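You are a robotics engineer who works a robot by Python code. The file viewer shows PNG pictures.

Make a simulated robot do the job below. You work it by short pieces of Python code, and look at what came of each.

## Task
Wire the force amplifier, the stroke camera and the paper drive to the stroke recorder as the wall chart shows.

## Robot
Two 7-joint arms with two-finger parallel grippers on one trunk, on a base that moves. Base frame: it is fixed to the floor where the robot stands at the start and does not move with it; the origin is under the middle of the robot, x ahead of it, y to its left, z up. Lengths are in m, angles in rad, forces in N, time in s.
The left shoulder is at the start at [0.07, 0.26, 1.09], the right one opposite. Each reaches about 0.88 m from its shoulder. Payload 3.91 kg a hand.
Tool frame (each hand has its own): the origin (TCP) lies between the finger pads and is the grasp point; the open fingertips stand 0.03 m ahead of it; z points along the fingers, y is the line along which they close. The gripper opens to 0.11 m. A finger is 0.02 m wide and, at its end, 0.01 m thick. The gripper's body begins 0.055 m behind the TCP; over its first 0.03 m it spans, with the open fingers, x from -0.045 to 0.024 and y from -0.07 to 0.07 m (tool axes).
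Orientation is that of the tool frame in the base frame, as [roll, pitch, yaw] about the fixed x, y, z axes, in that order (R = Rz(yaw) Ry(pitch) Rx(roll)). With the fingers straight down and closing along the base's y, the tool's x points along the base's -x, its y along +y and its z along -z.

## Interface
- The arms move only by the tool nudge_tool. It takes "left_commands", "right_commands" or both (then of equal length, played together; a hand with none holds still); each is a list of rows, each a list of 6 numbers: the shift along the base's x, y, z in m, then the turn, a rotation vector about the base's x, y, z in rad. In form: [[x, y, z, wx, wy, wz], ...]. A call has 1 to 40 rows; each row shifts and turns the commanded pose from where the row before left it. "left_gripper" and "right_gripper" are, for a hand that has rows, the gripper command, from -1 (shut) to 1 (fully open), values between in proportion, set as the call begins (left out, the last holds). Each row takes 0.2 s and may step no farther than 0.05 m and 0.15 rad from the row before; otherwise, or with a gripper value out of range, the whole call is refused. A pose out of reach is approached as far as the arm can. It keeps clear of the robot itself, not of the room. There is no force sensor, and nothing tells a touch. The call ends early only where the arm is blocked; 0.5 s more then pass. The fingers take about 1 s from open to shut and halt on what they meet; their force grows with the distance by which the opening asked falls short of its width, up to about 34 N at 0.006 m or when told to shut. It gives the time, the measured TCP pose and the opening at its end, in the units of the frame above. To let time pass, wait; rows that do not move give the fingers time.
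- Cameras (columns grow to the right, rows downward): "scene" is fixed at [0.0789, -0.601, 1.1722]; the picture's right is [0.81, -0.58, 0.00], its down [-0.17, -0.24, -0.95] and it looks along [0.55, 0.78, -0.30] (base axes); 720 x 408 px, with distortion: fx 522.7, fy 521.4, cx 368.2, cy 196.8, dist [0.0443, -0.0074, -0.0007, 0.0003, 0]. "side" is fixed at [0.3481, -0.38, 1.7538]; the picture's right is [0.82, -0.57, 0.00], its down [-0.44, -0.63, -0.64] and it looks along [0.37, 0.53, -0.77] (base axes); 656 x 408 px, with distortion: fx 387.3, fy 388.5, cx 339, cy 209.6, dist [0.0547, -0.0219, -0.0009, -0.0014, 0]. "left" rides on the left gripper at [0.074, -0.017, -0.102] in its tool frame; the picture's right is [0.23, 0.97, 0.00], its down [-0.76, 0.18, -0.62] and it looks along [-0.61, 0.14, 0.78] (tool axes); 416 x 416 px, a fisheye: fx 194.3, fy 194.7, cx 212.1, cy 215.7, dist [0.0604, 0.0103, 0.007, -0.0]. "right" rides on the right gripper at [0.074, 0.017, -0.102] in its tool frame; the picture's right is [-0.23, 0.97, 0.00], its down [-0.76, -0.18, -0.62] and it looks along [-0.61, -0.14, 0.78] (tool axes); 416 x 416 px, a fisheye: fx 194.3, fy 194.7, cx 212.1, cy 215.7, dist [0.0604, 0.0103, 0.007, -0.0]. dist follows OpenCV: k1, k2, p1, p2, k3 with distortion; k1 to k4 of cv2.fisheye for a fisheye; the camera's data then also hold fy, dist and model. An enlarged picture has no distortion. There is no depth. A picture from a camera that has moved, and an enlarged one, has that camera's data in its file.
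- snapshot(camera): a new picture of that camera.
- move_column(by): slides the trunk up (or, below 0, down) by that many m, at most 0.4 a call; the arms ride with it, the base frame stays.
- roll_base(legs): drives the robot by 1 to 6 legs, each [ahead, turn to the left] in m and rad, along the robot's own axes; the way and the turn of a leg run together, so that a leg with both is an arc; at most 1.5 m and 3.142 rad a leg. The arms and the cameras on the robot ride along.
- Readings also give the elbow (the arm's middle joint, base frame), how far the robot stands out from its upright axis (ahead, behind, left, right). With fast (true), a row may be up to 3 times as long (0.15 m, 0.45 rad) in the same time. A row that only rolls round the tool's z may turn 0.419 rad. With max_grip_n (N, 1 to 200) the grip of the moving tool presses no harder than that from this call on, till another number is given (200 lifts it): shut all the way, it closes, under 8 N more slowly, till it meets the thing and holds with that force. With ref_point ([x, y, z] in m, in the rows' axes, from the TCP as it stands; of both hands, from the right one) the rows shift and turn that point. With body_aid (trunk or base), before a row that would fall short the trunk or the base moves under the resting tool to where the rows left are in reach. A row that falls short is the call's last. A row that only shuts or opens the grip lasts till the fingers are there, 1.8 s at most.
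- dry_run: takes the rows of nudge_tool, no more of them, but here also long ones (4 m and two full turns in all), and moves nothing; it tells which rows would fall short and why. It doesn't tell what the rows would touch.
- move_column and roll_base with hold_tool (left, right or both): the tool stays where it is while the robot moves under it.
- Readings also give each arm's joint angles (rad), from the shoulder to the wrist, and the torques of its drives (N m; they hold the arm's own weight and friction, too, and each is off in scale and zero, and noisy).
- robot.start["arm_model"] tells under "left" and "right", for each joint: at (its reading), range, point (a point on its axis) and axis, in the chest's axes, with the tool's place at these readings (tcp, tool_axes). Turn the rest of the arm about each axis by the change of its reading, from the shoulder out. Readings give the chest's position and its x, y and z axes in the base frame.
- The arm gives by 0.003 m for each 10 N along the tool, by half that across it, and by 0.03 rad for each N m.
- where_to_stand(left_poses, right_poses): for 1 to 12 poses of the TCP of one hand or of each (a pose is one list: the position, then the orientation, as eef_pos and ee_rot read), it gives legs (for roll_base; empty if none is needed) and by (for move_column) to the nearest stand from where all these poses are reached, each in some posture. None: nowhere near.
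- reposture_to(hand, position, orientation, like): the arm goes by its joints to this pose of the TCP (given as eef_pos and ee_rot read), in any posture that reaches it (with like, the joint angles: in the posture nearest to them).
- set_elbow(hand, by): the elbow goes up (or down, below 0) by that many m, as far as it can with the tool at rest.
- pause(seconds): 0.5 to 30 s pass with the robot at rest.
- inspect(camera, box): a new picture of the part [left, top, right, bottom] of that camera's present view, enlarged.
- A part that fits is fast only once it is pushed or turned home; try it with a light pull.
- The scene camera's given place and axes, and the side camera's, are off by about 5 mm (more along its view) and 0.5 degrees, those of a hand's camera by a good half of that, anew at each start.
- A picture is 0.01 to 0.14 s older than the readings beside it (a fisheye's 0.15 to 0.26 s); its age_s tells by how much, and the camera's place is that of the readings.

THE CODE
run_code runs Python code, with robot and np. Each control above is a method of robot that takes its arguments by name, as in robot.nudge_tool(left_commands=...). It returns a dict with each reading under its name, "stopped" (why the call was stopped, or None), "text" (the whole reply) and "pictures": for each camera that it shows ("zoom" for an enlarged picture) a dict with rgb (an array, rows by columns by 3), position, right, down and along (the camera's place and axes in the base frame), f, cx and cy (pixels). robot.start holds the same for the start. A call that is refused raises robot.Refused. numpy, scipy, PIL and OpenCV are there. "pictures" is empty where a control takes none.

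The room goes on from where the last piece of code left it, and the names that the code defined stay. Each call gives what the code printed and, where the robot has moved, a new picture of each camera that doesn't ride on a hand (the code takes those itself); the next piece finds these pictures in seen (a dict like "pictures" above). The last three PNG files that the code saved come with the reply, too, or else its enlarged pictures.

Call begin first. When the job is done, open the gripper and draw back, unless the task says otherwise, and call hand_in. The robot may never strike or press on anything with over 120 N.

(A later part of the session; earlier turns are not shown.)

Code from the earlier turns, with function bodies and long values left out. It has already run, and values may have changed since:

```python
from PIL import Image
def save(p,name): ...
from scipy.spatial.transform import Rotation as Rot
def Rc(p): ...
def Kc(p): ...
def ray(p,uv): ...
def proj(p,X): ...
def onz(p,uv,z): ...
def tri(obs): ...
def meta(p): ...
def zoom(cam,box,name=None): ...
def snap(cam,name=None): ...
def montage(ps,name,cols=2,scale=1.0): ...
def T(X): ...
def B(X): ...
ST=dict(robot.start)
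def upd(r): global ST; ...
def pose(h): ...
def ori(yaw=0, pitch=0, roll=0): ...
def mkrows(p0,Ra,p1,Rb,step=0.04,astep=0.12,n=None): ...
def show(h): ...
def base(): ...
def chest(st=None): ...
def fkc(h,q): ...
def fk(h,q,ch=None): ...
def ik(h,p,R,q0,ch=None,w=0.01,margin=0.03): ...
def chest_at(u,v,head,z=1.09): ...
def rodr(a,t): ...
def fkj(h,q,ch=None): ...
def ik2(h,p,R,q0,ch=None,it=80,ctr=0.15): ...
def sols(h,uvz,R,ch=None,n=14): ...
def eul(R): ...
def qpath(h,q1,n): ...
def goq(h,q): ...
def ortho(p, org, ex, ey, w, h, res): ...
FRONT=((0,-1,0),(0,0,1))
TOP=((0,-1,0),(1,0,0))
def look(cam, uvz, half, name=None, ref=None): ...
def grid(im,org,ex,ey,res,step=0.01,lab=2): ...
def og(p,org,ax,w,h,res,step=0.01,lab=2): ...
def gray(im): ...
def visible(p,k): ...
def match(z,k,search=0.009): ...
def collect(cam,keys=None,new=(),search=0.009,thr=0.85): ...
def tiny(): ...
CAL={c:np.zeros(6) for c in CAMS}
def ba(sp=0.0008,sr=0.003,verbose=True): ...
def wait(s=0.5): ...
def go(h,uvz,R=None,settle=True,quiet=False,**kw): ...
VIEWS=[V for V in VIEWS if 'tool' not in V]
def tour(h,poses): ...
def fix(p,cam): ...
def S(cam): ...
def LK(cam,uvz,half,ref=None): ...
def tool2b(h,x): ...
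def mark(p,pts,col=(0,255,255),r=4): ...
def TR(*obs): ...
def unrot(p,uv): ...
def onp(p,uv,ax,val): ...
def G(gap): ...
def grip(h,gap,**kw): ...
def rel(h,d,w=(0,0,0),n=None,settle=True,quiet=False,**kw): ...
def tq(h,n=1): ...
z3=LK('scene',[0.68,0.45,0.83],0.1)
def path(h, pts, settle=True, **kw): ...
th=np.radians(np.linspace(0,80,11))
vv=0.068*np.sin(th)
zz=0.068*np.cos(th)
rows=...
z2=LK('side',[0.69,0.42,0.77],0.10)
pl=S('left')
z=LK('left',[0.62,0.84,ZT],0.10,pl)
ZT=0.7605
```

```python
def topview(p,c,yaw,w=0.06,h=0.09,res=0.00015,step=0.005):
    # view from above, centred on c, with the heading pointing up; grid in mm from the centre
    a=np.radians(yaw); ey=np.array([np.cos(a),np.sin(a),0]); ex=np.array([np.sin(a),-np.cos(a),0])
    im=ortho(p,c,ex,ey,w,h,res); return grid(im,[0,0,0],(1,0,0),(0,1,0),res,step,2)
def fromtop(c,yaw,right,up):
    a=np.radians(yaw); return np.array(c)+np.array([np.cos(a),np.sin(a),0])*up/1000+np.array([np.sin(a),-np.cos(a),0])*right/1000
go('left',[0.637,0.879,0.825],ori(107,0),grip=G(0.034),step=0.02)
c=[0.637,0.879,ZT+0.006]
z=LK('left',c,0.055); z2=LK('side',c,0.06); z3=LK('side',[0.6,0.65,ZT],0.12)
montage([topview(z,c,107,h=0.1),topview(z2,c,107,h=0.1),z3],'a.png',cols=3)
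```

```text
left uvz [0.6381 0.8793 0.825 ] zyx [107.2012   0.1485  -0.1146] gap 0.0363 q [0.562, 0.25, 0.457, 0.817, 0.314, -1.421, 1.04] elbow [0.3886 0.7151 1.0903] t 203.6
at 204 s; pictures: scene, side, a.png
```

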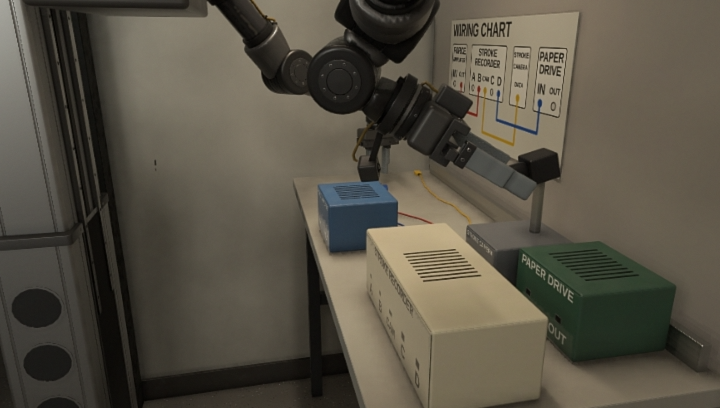

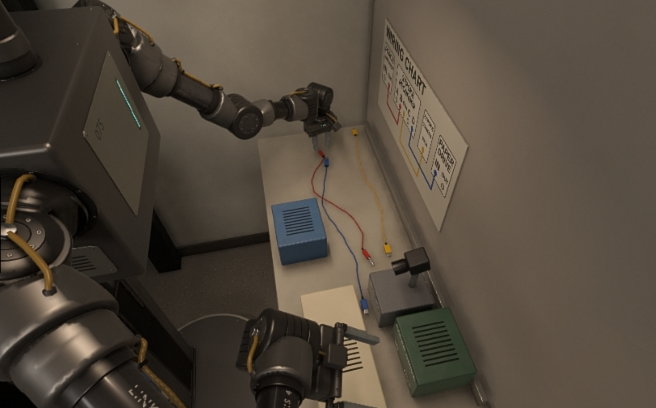

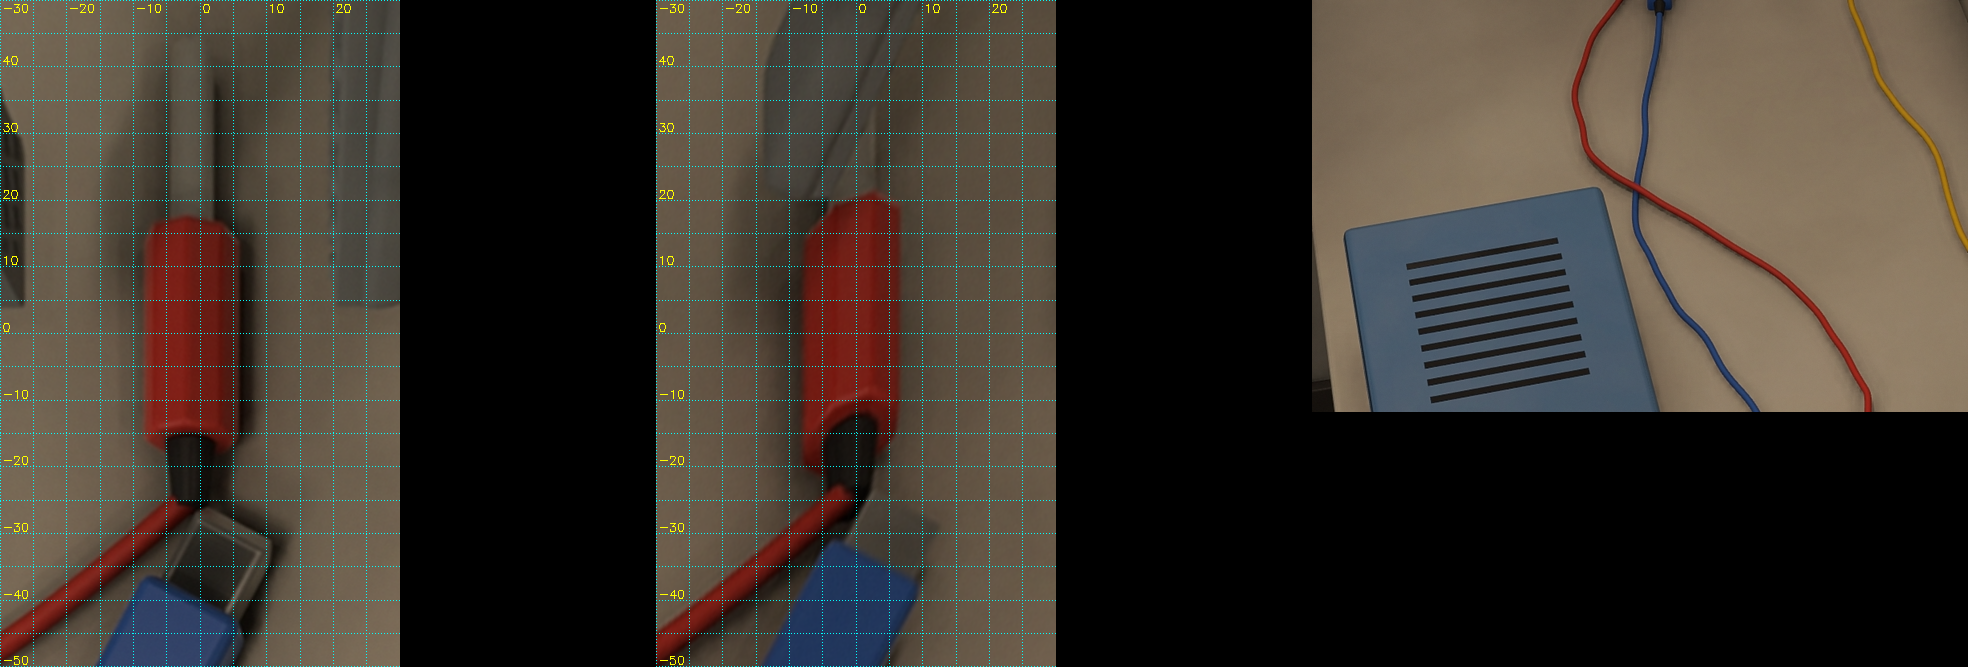

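```python
g=fromtop(c,107,-1.3,-1)
go('left',[g[0],g[1],0.7917],ori(107,0),step=0.01)
grip('left',0,max_grip_n=200)
def toolview(p,h,zt,w=0.05,hh=0.09,res=0.00015,x0=-0.012):
    # plane z=zt of the tool, plug pointing up; grid: right = -y_tool, up = -x_tool
    P,R=p['tool'] if p.get('cam')==h else pose(h)
    im=ortho(p,T(P+R@[x0,0,zt]),T(-R[:,1]),T(-R[:,0]),w,hh,res); return grid(im,[0,-x0,0],(1,0,0),(0,1,0),res,0.005,2)
za=LK('left',tool2b('left',[-0.012,0,0.025]),0.04)
rel('left',[0,0,0.04],n=4)
zb=LK('left',tool2b('left',[-0.012,0,0.025]),0.04); z3=LK('scene',tool2b('left',[-0.012,0,0.025]),0.05)
montage([toolview(za,'left',0.0245),toolview(zb,'left',0.0245),z3],'a.png',cols=3)
```

```text
left uvz [0.636  0.8773 0.7919] zyx [107.2585   0.1485  -0.1146] gap 0.0339 q [0.604, 0.262, 0.492, 0.627, 0.271, -1.265, 1.059] elbow [0.3977 0.7189 1.1019] t 205.6
left gap 0.0125
left uvz [0.6365 0.878  0.8317] zyx [107.0872  -0.0913  -0.2292] gap 0.0125 q [0.55, 0.244, 0.452, 0.86, 0.333, -1.449, 1.023] elbow [0.3873 0.7117 1.0874] t 209.0
at 209 s; pictures: scene, side
```

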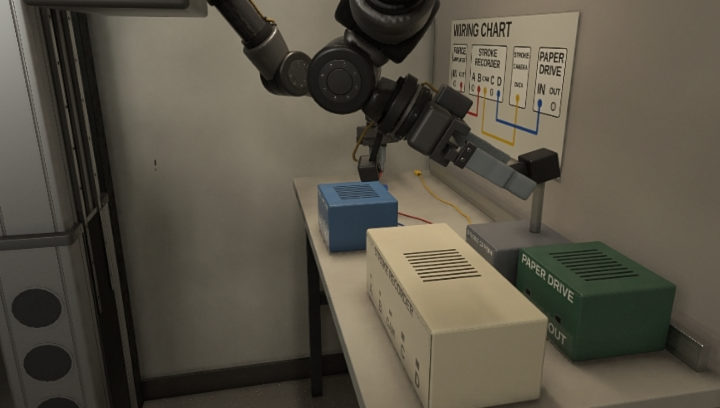

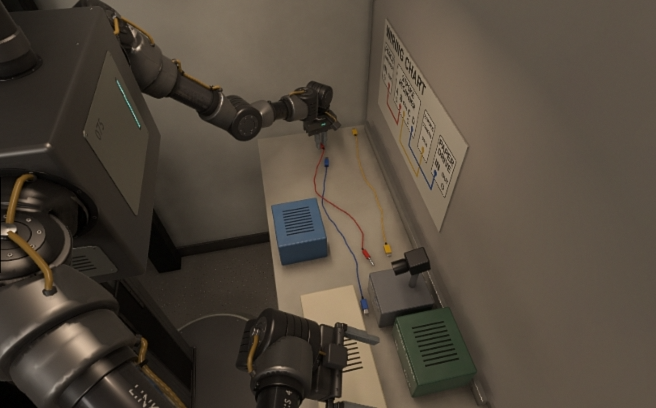

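View /workdir/runs/start0/a.png

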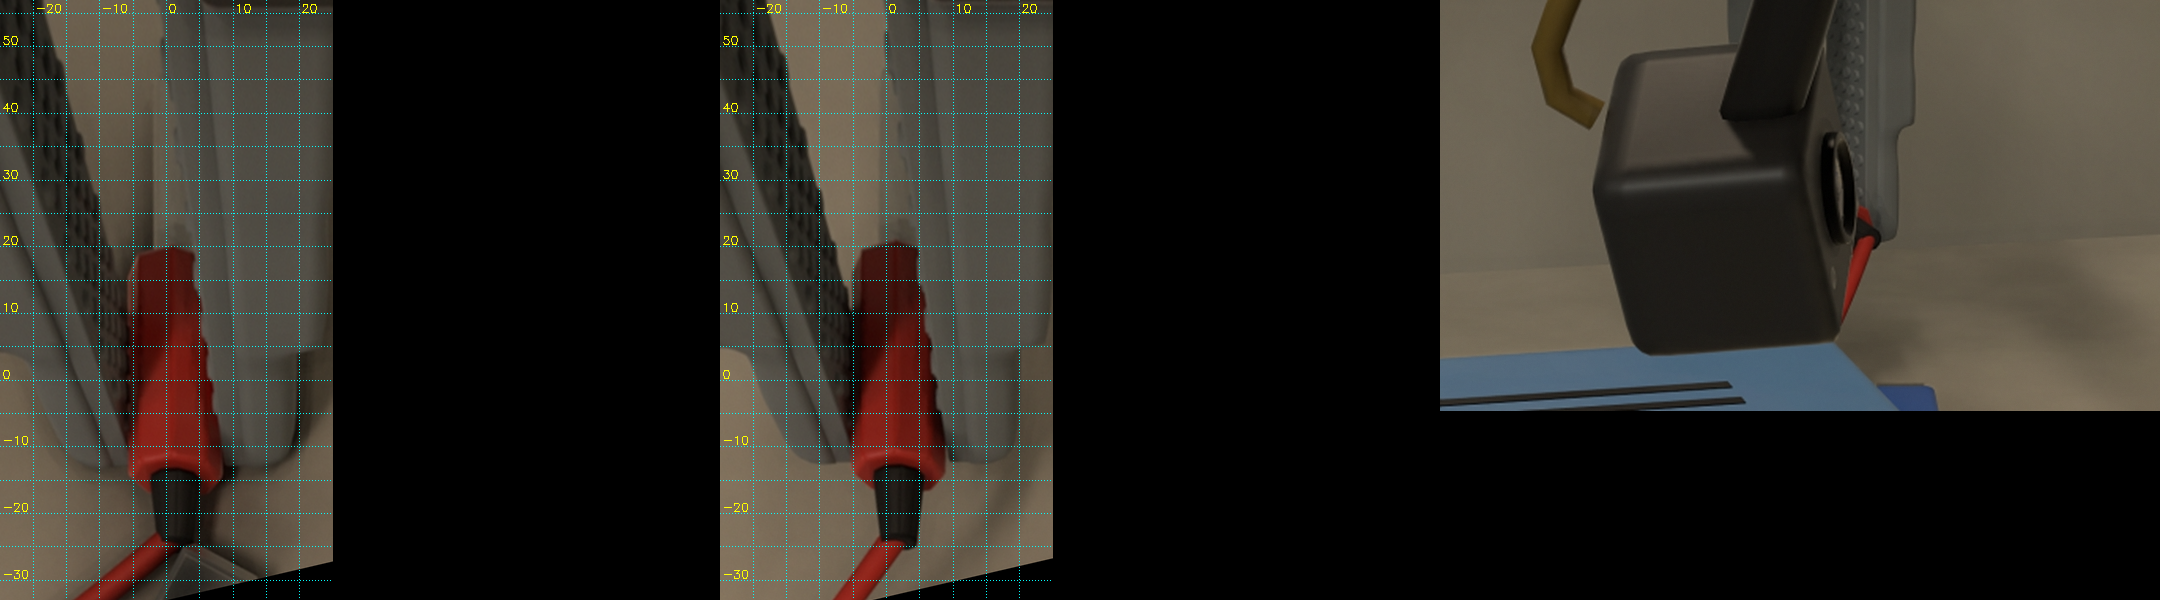

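```python
r=upd(robot.move_column(by=0.04,hold_tool='left')); wait(); base(); show('left'); show('right')
for h in ['left','right']:
    A=np.array([V['tool'][1].T@(V['pos']-V['tool'][0]) for V in VIEWS if V['cam']==h]); 
    Rs=Rot.from_matrix([V['tool'][1].T@V['R'] for V in VIEWS if V['cam']==h]); m=Rs.mean()
    print(h,A.mean(0),A.std(0),(Rs*m.inv()).as_rotvec().std(0))
for uvz,R in [([0.37,0.33,0.83],ori(90,45)),([0.37,0.25,0.88],ori(90,45)),([0.48,0.10,0.96],ori(0,25))]:
    print(uvz)
    for q,m in sols('right',uvz,R,None,14)[:5]: print('    ',q.round(2),round(m,2),T(fkj('right',q)[2][3]).round(2))
tiny()
```

```text
base uv [0.107  0.3462] head 0.4827586513586468 stands [0.596, 0.284, 0.585, 0.619] chest z 1.4226
left uvz [0.6365 0.8782 0.8314] zyx [106.9726  -0.0913  -0.2292] gap 0.0125 q [0.593, 0.267, 0.485, 0.641, 0.222, -1.276, 1.105] elbow [0.3972 0.7204 1.1371] t 210.8
right uvz [ 0.5618 -0.0015  1.0781] zyx [-14.6635   0.0747  59.8169] gap 0.1101 q [1.108, 0.939, -1.787, 2.316, -1.131, -1.642, 2.983] elbow [ 0.392  -0.2013  1.3053] t 210.8
left [ 0.0727 -0.0171 -0.1031] [0.0007 0.0007 0.0006] [0.0014 0.0013 0.001 ]
right [ 0.0737  0.0175 -0.1023] [0.0008 0.001  0.0007] [0.0007 0.0015 0.001 ]
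[0.37, 0.33, 0.83]
     [ 0.22  0.47 -1.17  1.65 -0.57 -0.36  0.25] 0.87 [ 0.27 -0.06  1.08]
     [ 0.01  0.34 -0.75  1.62 -0.84 -0.47  0.05] 0.63 [ 0.2  -0.02  1.06]
[0.37, 0.25, 0.88]
     [ 0.53  0.75 -1.6   1.9  -0.34 -0.28  0.49] 0.62 [ 0.33 -0.15  1.16]
     [ 0.05  0.61 -0.81  1.87 -0.86 -0.37  0.28] 0.6 [ 0.22 -0.11  1.1 ]
[0.48, 0.1, 0.96]
     [-0.15  0.38 -0.57  2.21  0.76 -1.51 -0.08] 0.3 [ 0.15 -0.04  1.07]
     [-0.25  0.22 -0.29  2.22  0.28 -1.5   0.09] 0.3 [0.11 0.01 1.06]
     [ 1.05  0.71 -1.85  2.2  -1.18 -1.11  2.94] 0.06 [ 0.44 -0.14  1.26]
at 211 s; pictures: scene, side, t.png
```

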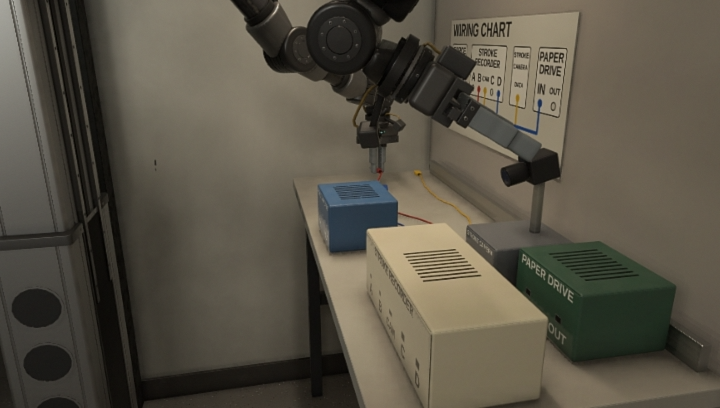

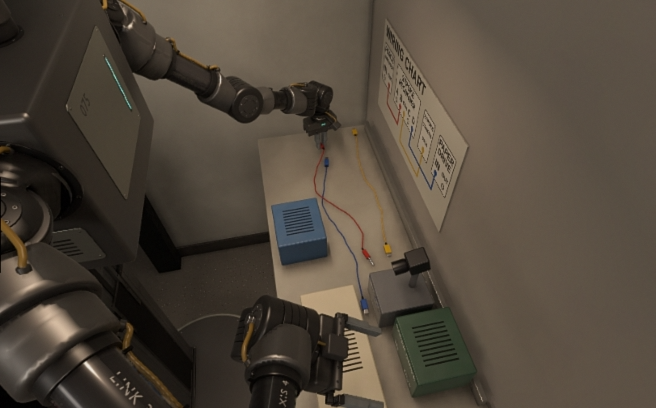

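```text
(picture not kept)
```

```python
CT={}
for h in ['left','right']:
    A=np.array([V['tool'][1].T@(V['pos']-V['tool'][0]) for V in VIEWS if V['cam']==h]).mean(0); m=Rot.from_matrix([V['tool'][1].T@V['R'] for V in VIEWS if V['cam']==h]).mean().as_matrix()
    CT[h]=(A,m)
def fix(p,cam):
    if p.get('fixed'): return p
    q=dict(p); R=Rc(p); pos=np.array(p['position']); c=CAL[cam]
    if cam in CT:
        P,Rt=p.get('tool') or pose(cam); A,m=CT[cam]
        Rt=Rot.from_matrix([Rt,R@m.T]).mean().as_matrix(); P=(P+pos-Rt@A)/2
        q['tool']=(P,Rt); pos=P+Rt@A; R=Rt@m
    q['position']=pos+R@c[:3]; R2=R@Rot.from_rotvec(c[3:]).as_matrix()
    q['right'],q['down'],q['along']=R2.T; q['fixed']=True; q['cam']=cam
    return q
go('right',[0.42,0.05,1.0],ori(70,40))
go('right',[0.36,0.10,0.95],ori(90,45))
go('left',[0.63,0.84,0.90],ori(95,5),step=0.02)
go('left',[0.59,0.60,0.92],ori(70,10),step=0.025,astep=0.08)
z3=LK('side',[0.62,0.55,0.8],0.22); save(z3,'a.png')
```

```text
Traceback (most recent call last):
  File "code49", line 16, in <module>
    go('right',[0.42,0.05,1.0],ori(70,40))
    ~~^^^^^^^^^^^^^^^^^^^^^^^^^^^^^^^^^^^^
  File "code29", line 5, in go
    r=_go(h,uvz,R,quiet=True,**kw)
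  File "code20", line 8, in go
    if 'every row' not in t: raise RuntimeError(t)
                             ^^^^^^^^^^^^^^^^^^^^^
RuntimeError: right hand would fall short: row 1, 2, 3, 4, 5, 6, 7, 8, 9, 10, 11, 12, 13 (row 1: joint 7 at its end (1 is at the shoulder); short by 0.012 m and 0.105 rad; another posture of the arm reaches the last pose; with body_aid the robot looks for a place from which the rows are in reach)
at 211 s; pictures: scene, side
```

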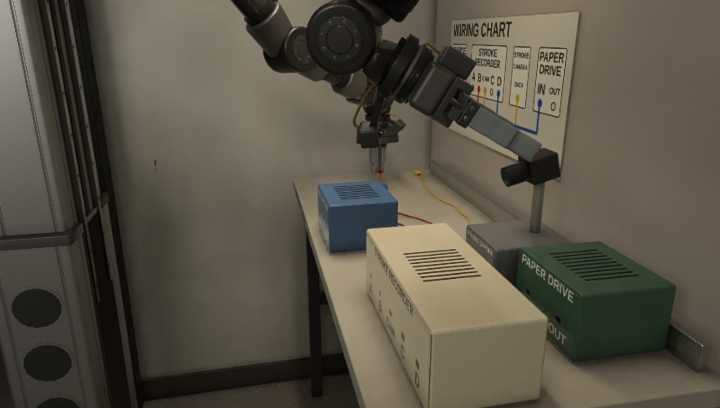

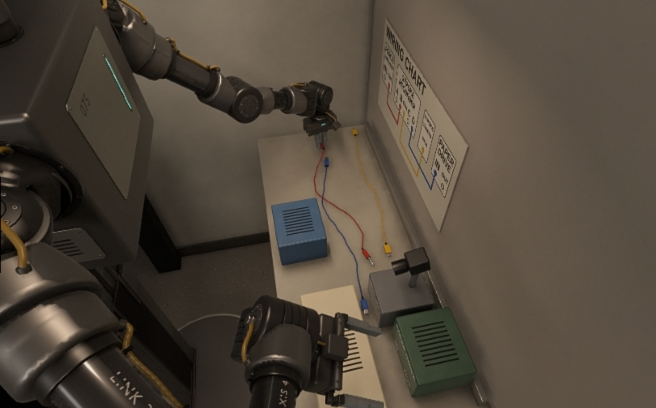

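```python
def lowest(h,q):
    P,R,pts,_=fkj(h,q); sy=-0.017 if h=='left' else 0.017
    X=[P+R@np.array(x) for x in [[0,.065,.03],[0,-.065,.03],[.085,sy,-.11],[-.045,.07,-.055],[-.045,-.07,-.055]]]
    return min(x[2] for x in X)-0.02
def repost(h,uvz,R,seed,n=3,run=True,zmin=0.90):
    q,e,m=ik2(h,B(uvz),R,seed); print('target',q.round(2),e,m)
    pa=qpath(h,q,n); q0=np.array(ST[h+'_joint angles']); low=9
    for qq in pa:
        l=min(lowest(h,q0+(qq-q0)*s) for s in np.linspace(0,1,6)); low=min(low,l)
        P,RR,pts,_=fkj(h,qq); print('  plan',qq.round(2),T(P).round(2),T(pts[3]).round(2),round(l,3)); q0=qq
    if run and low>zmin and e<1e-3:
        for qq in pa:
            if goq(h,qq)['stopped']: break
        wait()
repost('right',[0.40,0.12,1.04],ori(85,45),[0.5,0.75,-1.5,2.1,-0.4,-0.5,0.5])
```

```text
target [ 0.62  1.23 -1.3   2.31 -0.6  -0.12  0.76] 2.5575824872113e-16 0.20711347562120785
  plan [ 1.01  1.07 -1.58  2.41 -0.94 -1.15  2.24] [0.51 0.04 1.06] [ 0.35 -0.23  1.31] 1.005
  plan [ 0.84  1.19 -1.41  2.41 -0.76 -0.62  1.5 ] [0.46 0.08 1.05] [ 0.31 -0.25  1.31] 0.993
  plan [ 0.62  1.23 -1.3   2.31 -0.6  -0.12  0.76] [0.4  0.12 1.04] [ 0.27 -0.26  1.3 ] 0.99
right uvz [0.5123 0.0394 1.0578] zyx [12.7128 -7.3468 37.2554] gap 0.1101 q [0.983, 1.068, -1.555, 2.41, -0.942, -1.15, 2.224] elbow [ 0.3522 -0.2306  1.3064] t 212.4
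right uvz [0.4574 0.0814 1.0474] zyx [49.2642  0.0788 30.3095] gap 0.1101 q [0.843, 1.19, -1.405, 2.409, -0.768, -0.616, 1.504] elbow [ 0.3065 -0.2546  1.3149] t 213.9
right uvz [0.4014 0.1195 1.0396] zyx [85.0519  0.0241 44.8053] gap 0.1101 q [0.621, 1.229, -1.309, 2.302, -0.597, -0.124, 0.756] elbow [ 0.2773 -0.2613  1.3006] t 215.4
at 216 s; pictures: scene, side
```

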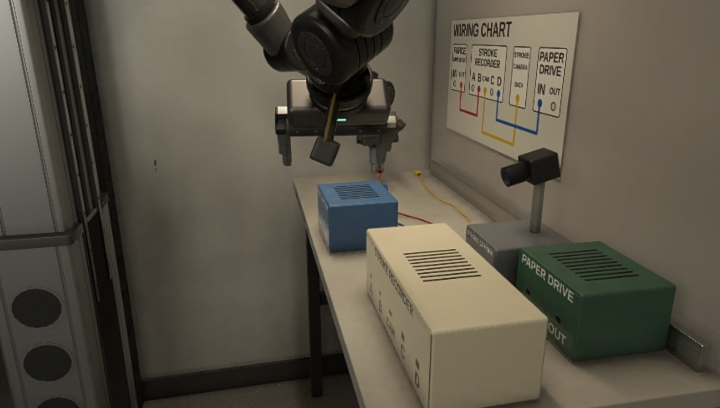

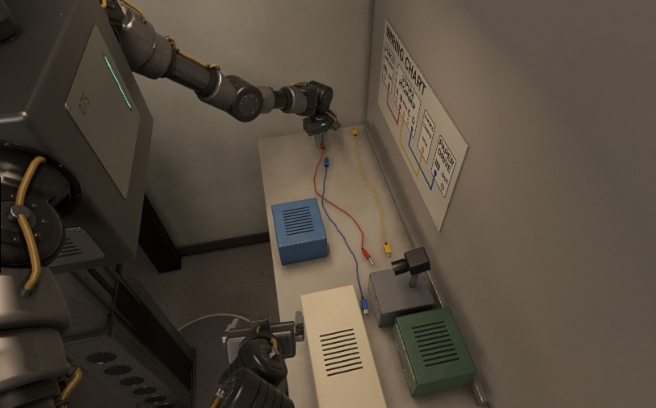

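```python
go('right',[0.36,0.10,0.93],ori(90,45))
go('left',[0.63,0.84,0.90],ori(95,5),step=0.02)
go('left',[0.61,0.60,0.92],ori(75,10),step=0.025,astep=0.08)
z3=LK('side',[0.62,0.55,0.8],0.22); 
go('left',[0.59,0.40,0.92],ori(65,10),step=0.025,astep=0.08)
z4=LK('side',[0.62,0.5,0.8],0.22); 
montage([z3,z4],'a.png')
```

```text
right uvz [0.3598 0.0992 0.9312] zyx [89.8144  0.1456 44.9774] gap 0.1101 q [0.41, 1.147, -1.389, 2.018, -0.447, -0.014, 0.393] elbow [ 0.2579 -0.2463  1.2598] t 217.6
left uvz [0.6294 0.8401 0.8994] zyx [94.5885 -0.0909  4.9847] gap 0.0125 q [0.417, 0.225, 0.264, 1.161, 0.29, -1.6, 1.025] elbow [0.3486 0.6975 1.0962] t 219.5
left uvz [0.6102 0.6005 0.9201] zyx [75.1934 -0.2025 10.3706] gap 0.0125 q [0.291, 0.159, -0.408, 1.553, 0.36, -1.792, 1.311] elbow [0.3086 0.6515 1.0744] t 222.7
left uvz [0.5894 0.3998 0.9221] zyx [64.9996  0.1464  9.7403] gap 0.0125 q [0.396, -0.056, -0.787, 1.403, 0.36, -1.796, 1.527] elbow [0.3365 0.5631 1.0872] t 225.8
at 226 s; pictures: scene, side, a.png
```

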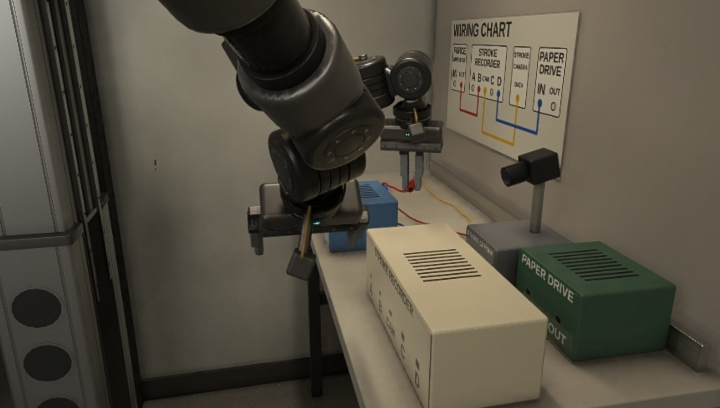

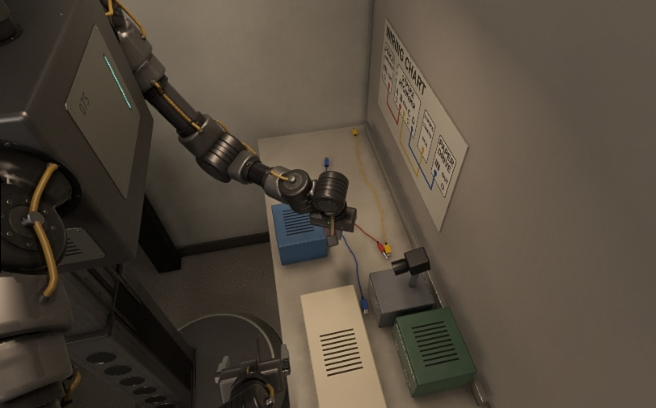

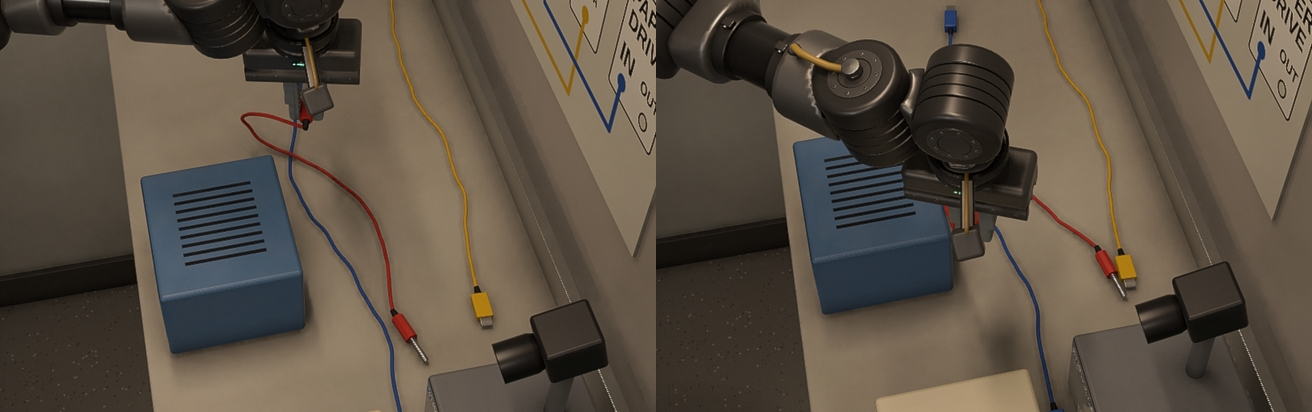

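```python
go('left',[0.49,0.35,0.92],ori(55,10),step=0.02,astep=0.08)
z3=LK('side',[0.58,0.45,0.8],0.2); a=S('right')
go('left',[0.38,0.35,0.90],ori(35,10),step=0.02,astep=0.08)
z4=LK('side',[0.55,0.45,0.8],0.2); b=S('right')
montage([z3,z4,np.rot90(a['rgb'],2),np.rot90(b['rgb'],2)],'a.png')
```

```text
left uvz [0.4903 0.3479 0.9192] zyx [55.1277  0.372   9.9697] gap 0.0125 q [0.305, -0.012, -1.059, 1.613, 0.354, -1.871, 1.642] elbow [0.3    0.5754 1.0672] t 228.2
left uvz [0.3785 0.3518 0.8996] zyx [35.1518 -0.4847 10.0844] gap 0.0125 q [0.206, 0.134, -1.314, 1.84, 0.265, -1.822, 1.653] elbow [0.2589 0.6269 1.0583] t 230.4
at 230 s; pictures: scene, side, a.png
```

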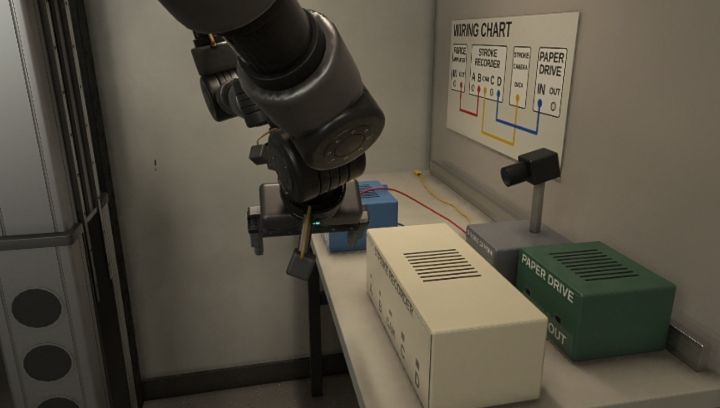

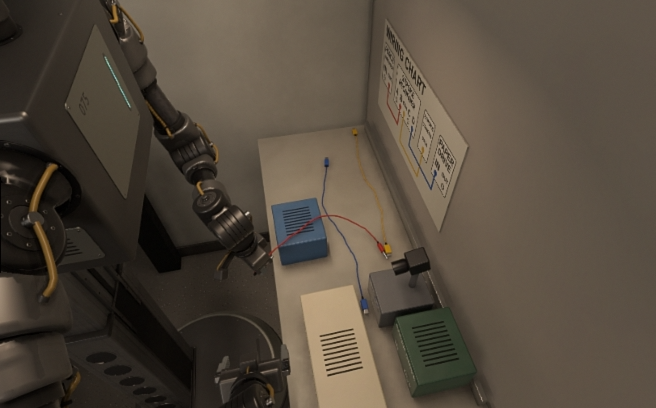

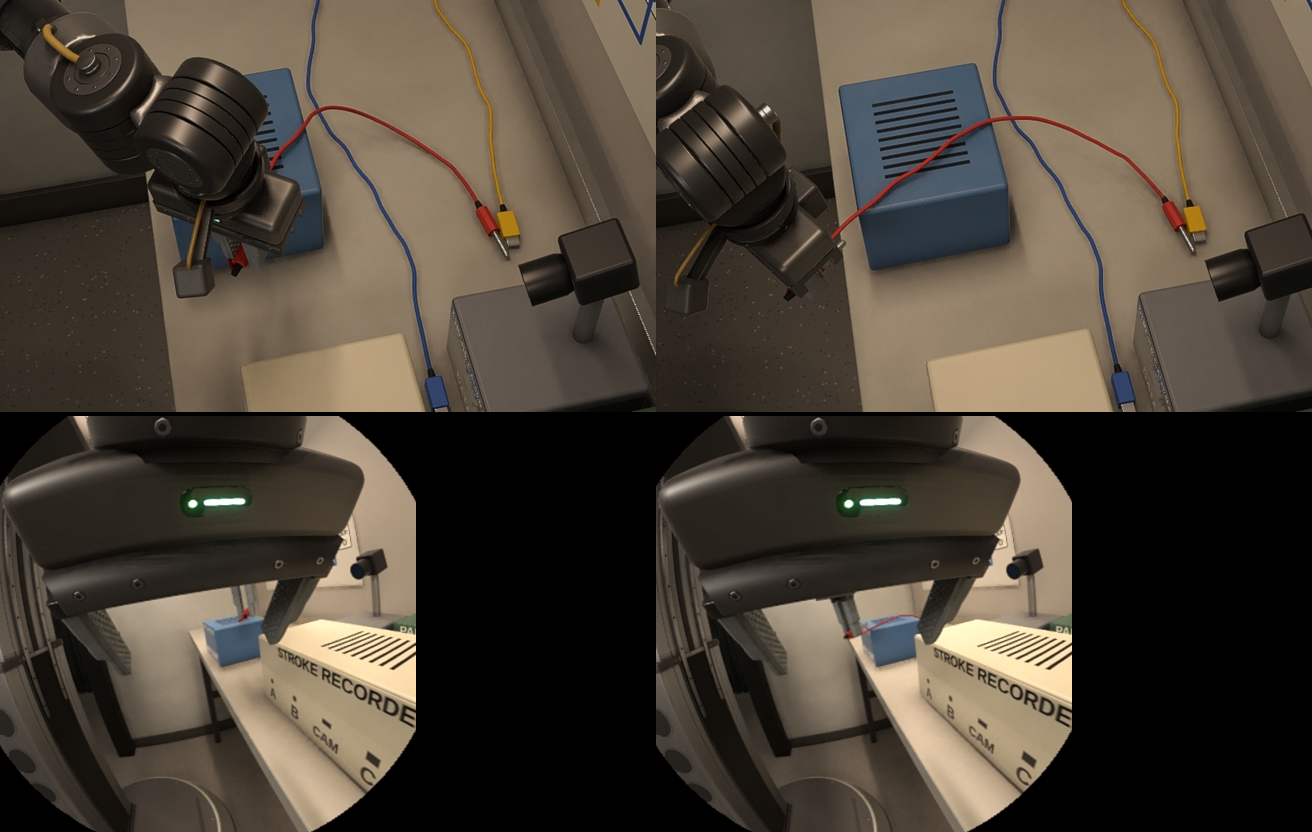

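```python
go('right',[0.36,0.02,0.90],ori(90,45))
for t,R in [([0.33,0.29,0.87],ori(25,5)),([0.31,0.27,0.86],ori(25,5)),([0.36,0.26,0.86],ori(25,5))]: go('left',t,R,dry=True)
go('left',[0.33,0.29,0.87],ori(25,5),step=0.02,astep=0.08)
z4=LK('side',[0.52,0.40,0.8],0.2); b=LK('right',[0.42,0.35,0.83],0.12)
montage([z4,np.rot90(b['rgb'],2)],'a.png')
```

```text
right uvz [0.3602 0.022  0.9001] zyx [90.1976 -0.3892 44.9212] gap 0.1101 q [0.372, 1.211, -1.391, 1.808, -0.428, 0.23, 0.25] elbow [ 0.2411 -0.2583  1.2762] t 232.2
left [0.33, 0.29, 0.87] every row is in reach
left [0.31, 0.27, 0.86] every row is in reach
left [0.36, 0.26, 0.86] every row is in reach
left uvz [0.3303 0.2898 0.8696] zyx [25.0009  0.205   5.2712] gap 0.0125 q [0.122, 0.01, -1.34, 1.679, 0.218, -1.719, 1.55] elbow [0.2272 0.5796 1.0512] t 234.5
at 235 s; pictures: scene, side, a.png
```

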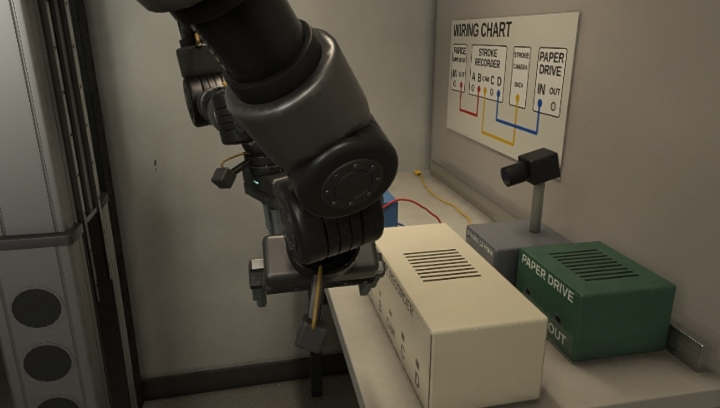

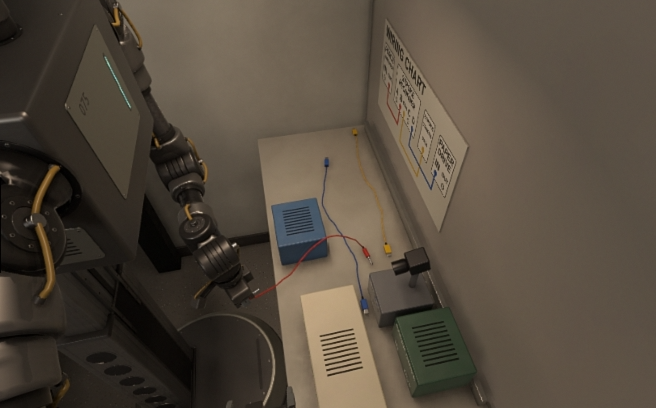

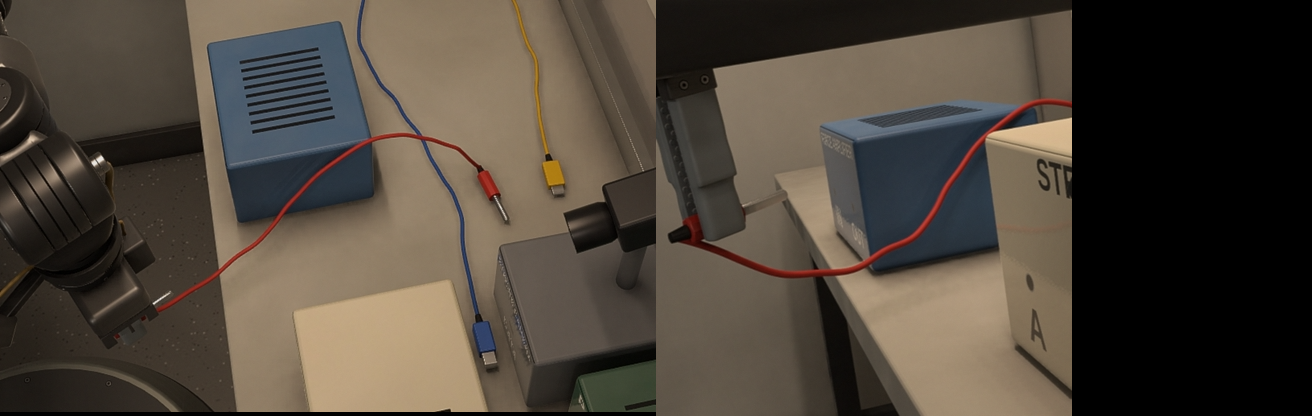

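```python
go('left',[0.345,0.33,0.85],ori(10,0),step=0.02,astep=0.08)
go('left',[0.365,0.46,0.831],ori(1.2,0),step=0.02,astep=0.08)
go('right',[0.34,0.28,0.84],ori(80,45),dry=True)
go('right',[0.34,0.28,0.84],ori(80,45))
a=LK('left',[0.42,0.46,0.806],0.04); b=LK('right',[0.405,0.46,0.806],0.05); z4=LK('side',[0.52,0.42,0.8],0.2)
montage([np.rot90(a['rgb'],2),np.rot90(b['rgb'],2),z4],'a.png',cols=3)
```

```text
left uvz [0.3439 0.3302 0.8498] zyx [ 9.788  -0.1485 -0.    ] gap 0.0125 q [-0.021, 0.045, -1.042, 1.703, 0.079, -1.651, 1.129] elbow [0.1757 0.5994 1.0456] t 237.3
left uvz [0.3653 0.4599 0.8301] zyx [ 1.1356  0.3777 -0.1146] gap 0.0125 q [-0.206, 0.159, -0.634, 1.834, -0.037, -1.58, 0.703] elbow [0.1181 0.6455 1.052 ] t 239.9
right [0.34, 0.28, 0.84] every row is in reach
right uvz [0.3379 0.2787 0.8397] zyx [79.9108  0.2656 45.3216] gap 0.1101 q [0.22, 0.658, -1.417, 1.806, -0.195, -0.367, 0.337] elbow [ 0.2496 -0.122   1.1142] t 242.3
at 242 s; pictures: scene, side, a.png
```

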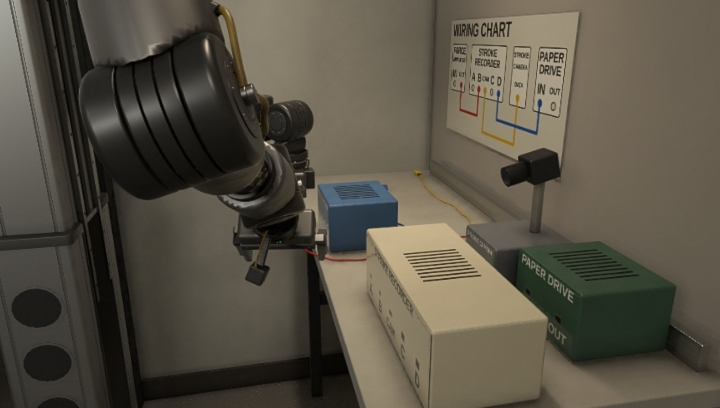

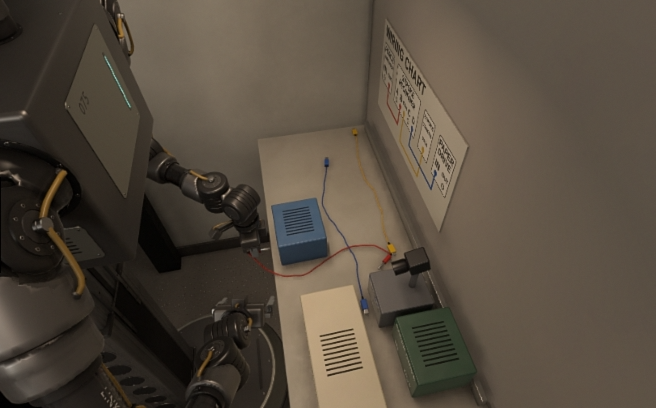

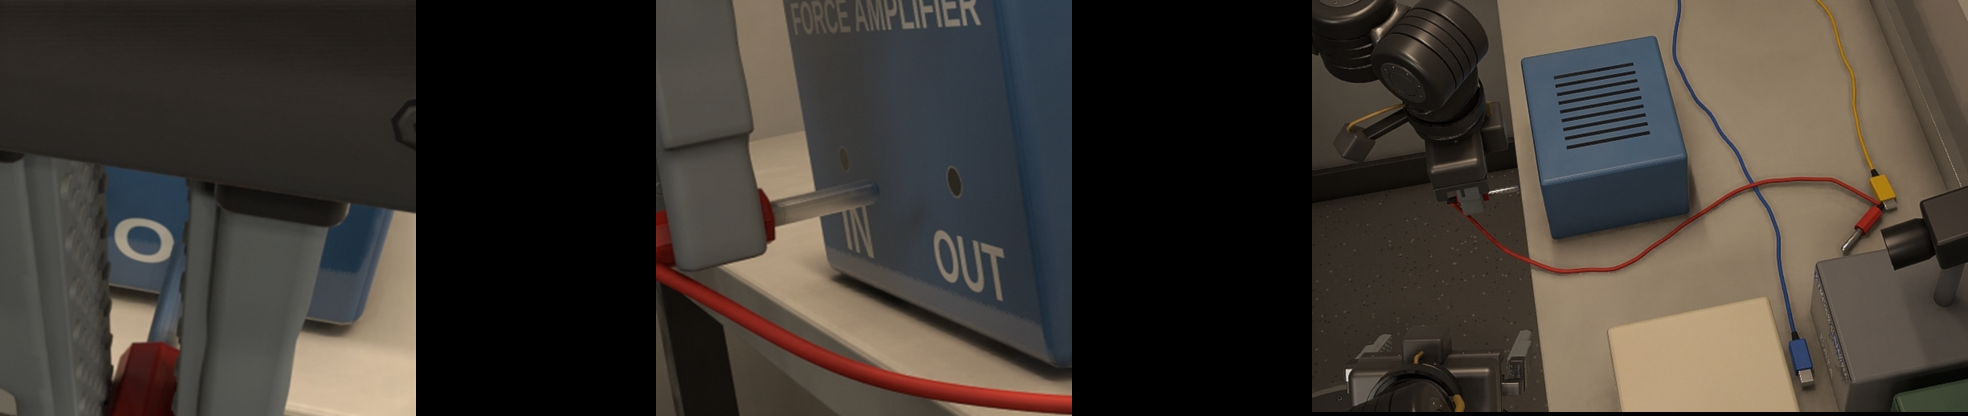

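```python
rel('left',[0,-0.010,0])
a=LK('left',[0.431,0.46,0.800],0.03)
b=LK('right',[0.41,0.455,0.806],0.035)
print(T(a['tool'][0]))
montage([og(a,[0.4316,0.46,0.80],FRONT,0.04,0.05,0.0001,0.002,5),toolview(a,'left',0.0245,0.04,0.05,0.0001,x0=-0.03),og(b,[0.4316,0.46,0.80],FRONT,0.04,0.05,0.0001,0.002,5),og(b,[0.41,0.449,0.806],((1,0,0),(0,0,1)),0.05,0.04,0.0001,0.002,5)],'a.png',cols=4)
```

```text
left uvz [0.3643 0.4488 0.8315] zyx [ 1.1937 -0.034  -0.1719] gap 0.0125 q [-0.195, 0.148, -0.656, 1.82, -0.033, -1.578, 0.717] elbow [0.124  0.6409 1.0484] t 243.7
[0.3644 0.4486 0.8313]
at 244 s; pictures: scene, side, a.png
```

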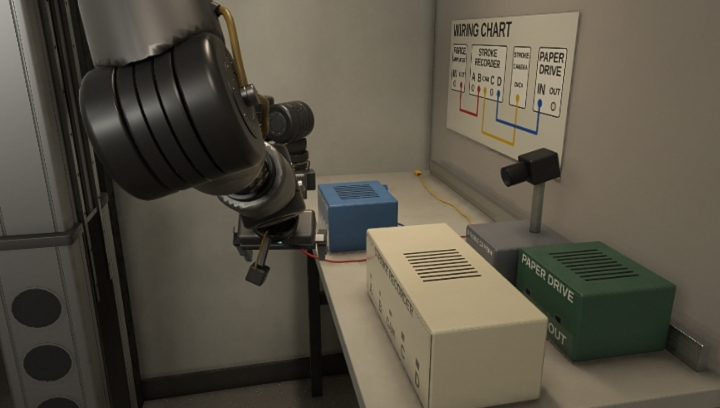

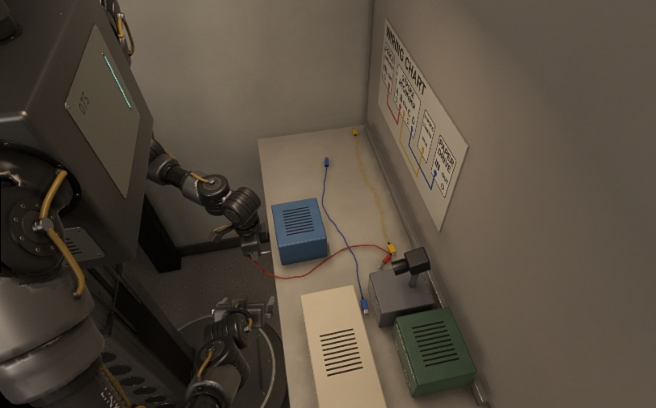

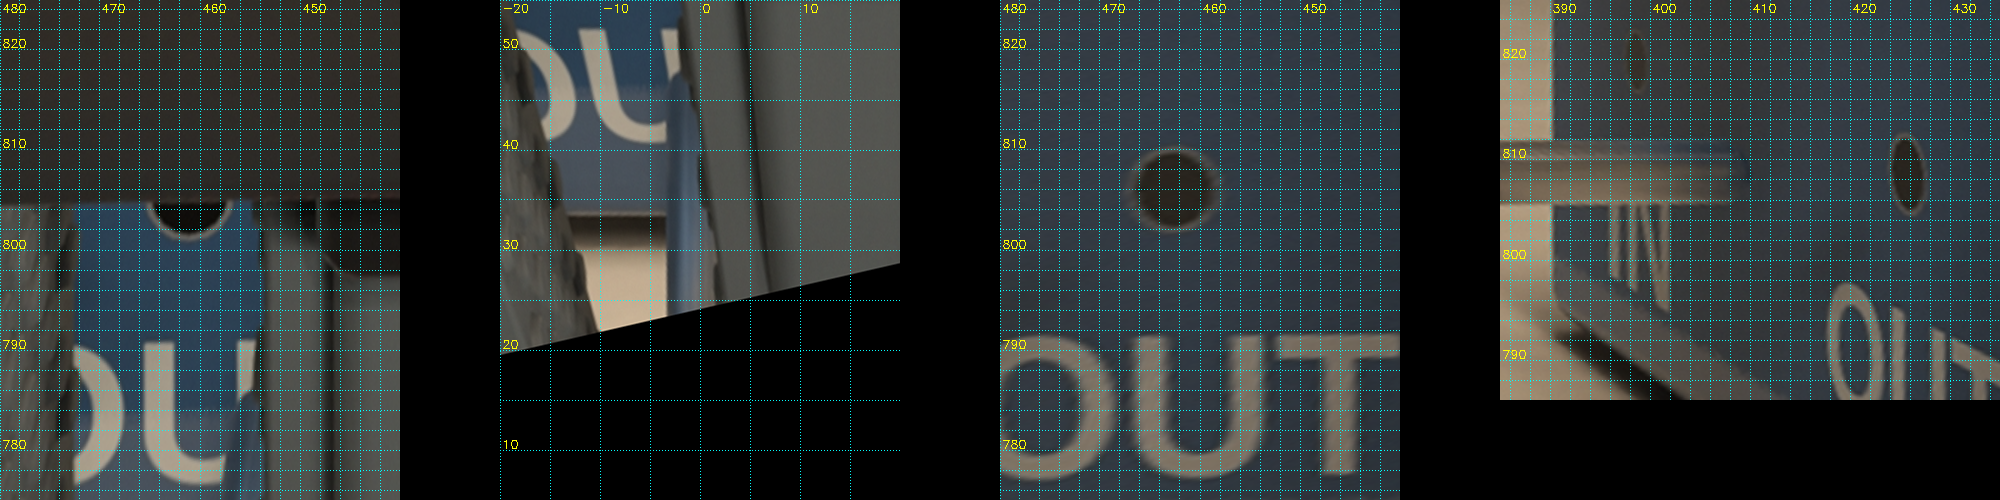

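```python
SIDE=((1,0,0),(0,0,1))
rel('left',[0,0.011,-0.001],quiet=True); rel('left',[0.017,0.0003,0],n=3)
a=LK('left',[0.431,0.46,0.800],0.03)
b=LK('right',[0.425,0.461,0.806],0.03)
print(T(a['tool'][0]),tq('left'))
montage([og(a,[0.4316,0.46,0.80],FRONT,0.04,0.05,0.0001,0.002,5),np.rot90(b['rgb'],2),og(b,[0.42,0.461,0.806],SIDE,0.05,0.04,0.0001,0.002,5)],'a.png',cols=3)
```

```text
left uvz [0.3824 0.4617 0.8305] zyx [ 1.1937 -0.034  -0.1719] gap 0.0125 q [-0.192, 0.122, -0.576, 1.803, -0.049, -1.578, 0.651] elbow [0.128  0.6338 1.0513] t 246.6
[0.3818 0.4616 0.8307] [ 1.86 -2.76  1.93  8.38  0.07 -0.27  0.17]
at 247 s; pictures: scene, side, a.png
```

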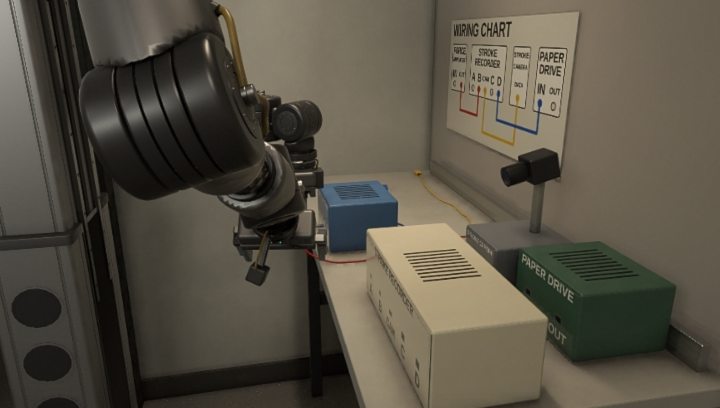

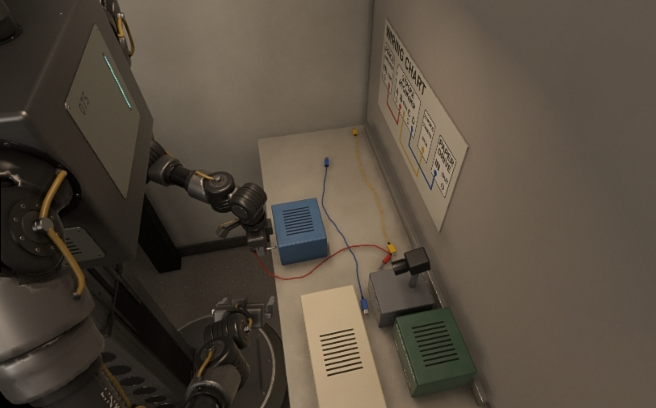

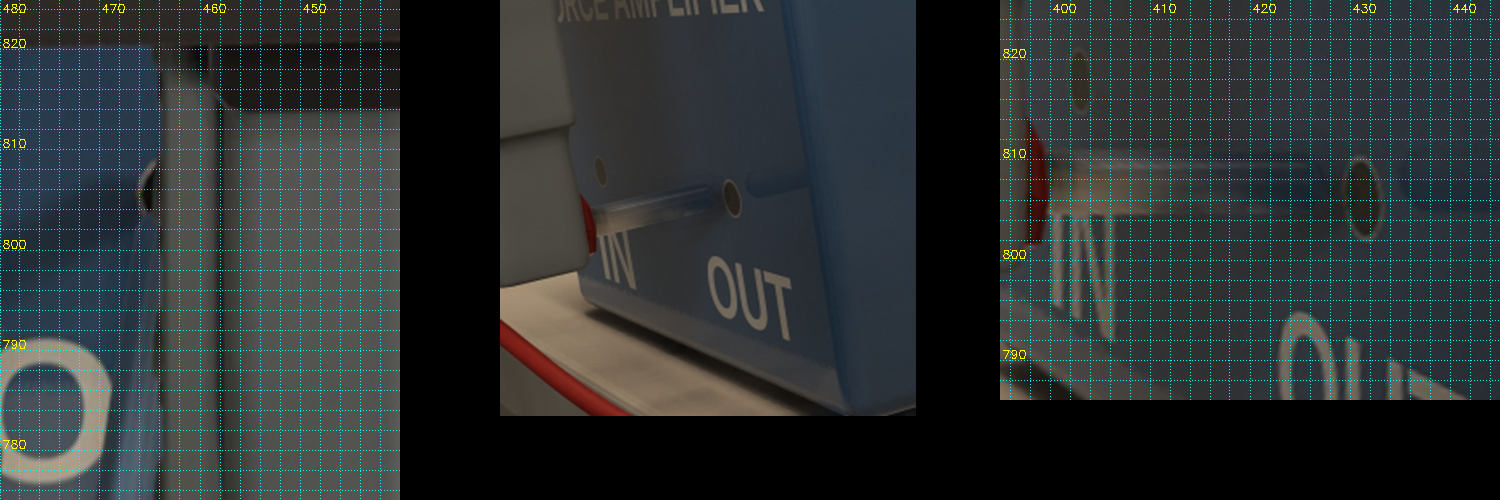

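```python
def enh(p,lo=1,hi=99):
    q=dict(p); im=np.asarray(p['rgb']).astype(np.float32); a,b=np.percentile(im,[lo,hi]); q['rgb']=(np.clip((im-a)/(b-a),0,1)**0.75*255).astype(np.uint8); return q
rel('left',[0.002,0,-0.0015])
b=LK('right',[0.425,0.461,0.806],0.02); a=LK('left',[0.431,0.462,0.804],0.015)
print(tq('left'))
montage([np.rot90(enh(a)['rgb'],2),np.rot90(enh(b)['rgb'],2),og(enh(b),[0.422,0.461,0.806],SIDE,0.035,0.03,0.00007,0.002,5)],'a.png',cols=3)
```

```text
left uvz [0.3839 0.4604 0.8297] zyx [ 1.1937 -0.034  -0.1719] gap 0.0125 q [-0.187, 0.119, -0.574, 1.792, -0.049, -1.573, 0.648] elbow [0.128  0.6353 1.0512] t 247.8
[ 1.96 -2.85  1.66  8.15  0.19 -0.23  0.09]
at 248 s; pictures: scene, side, a.png
```

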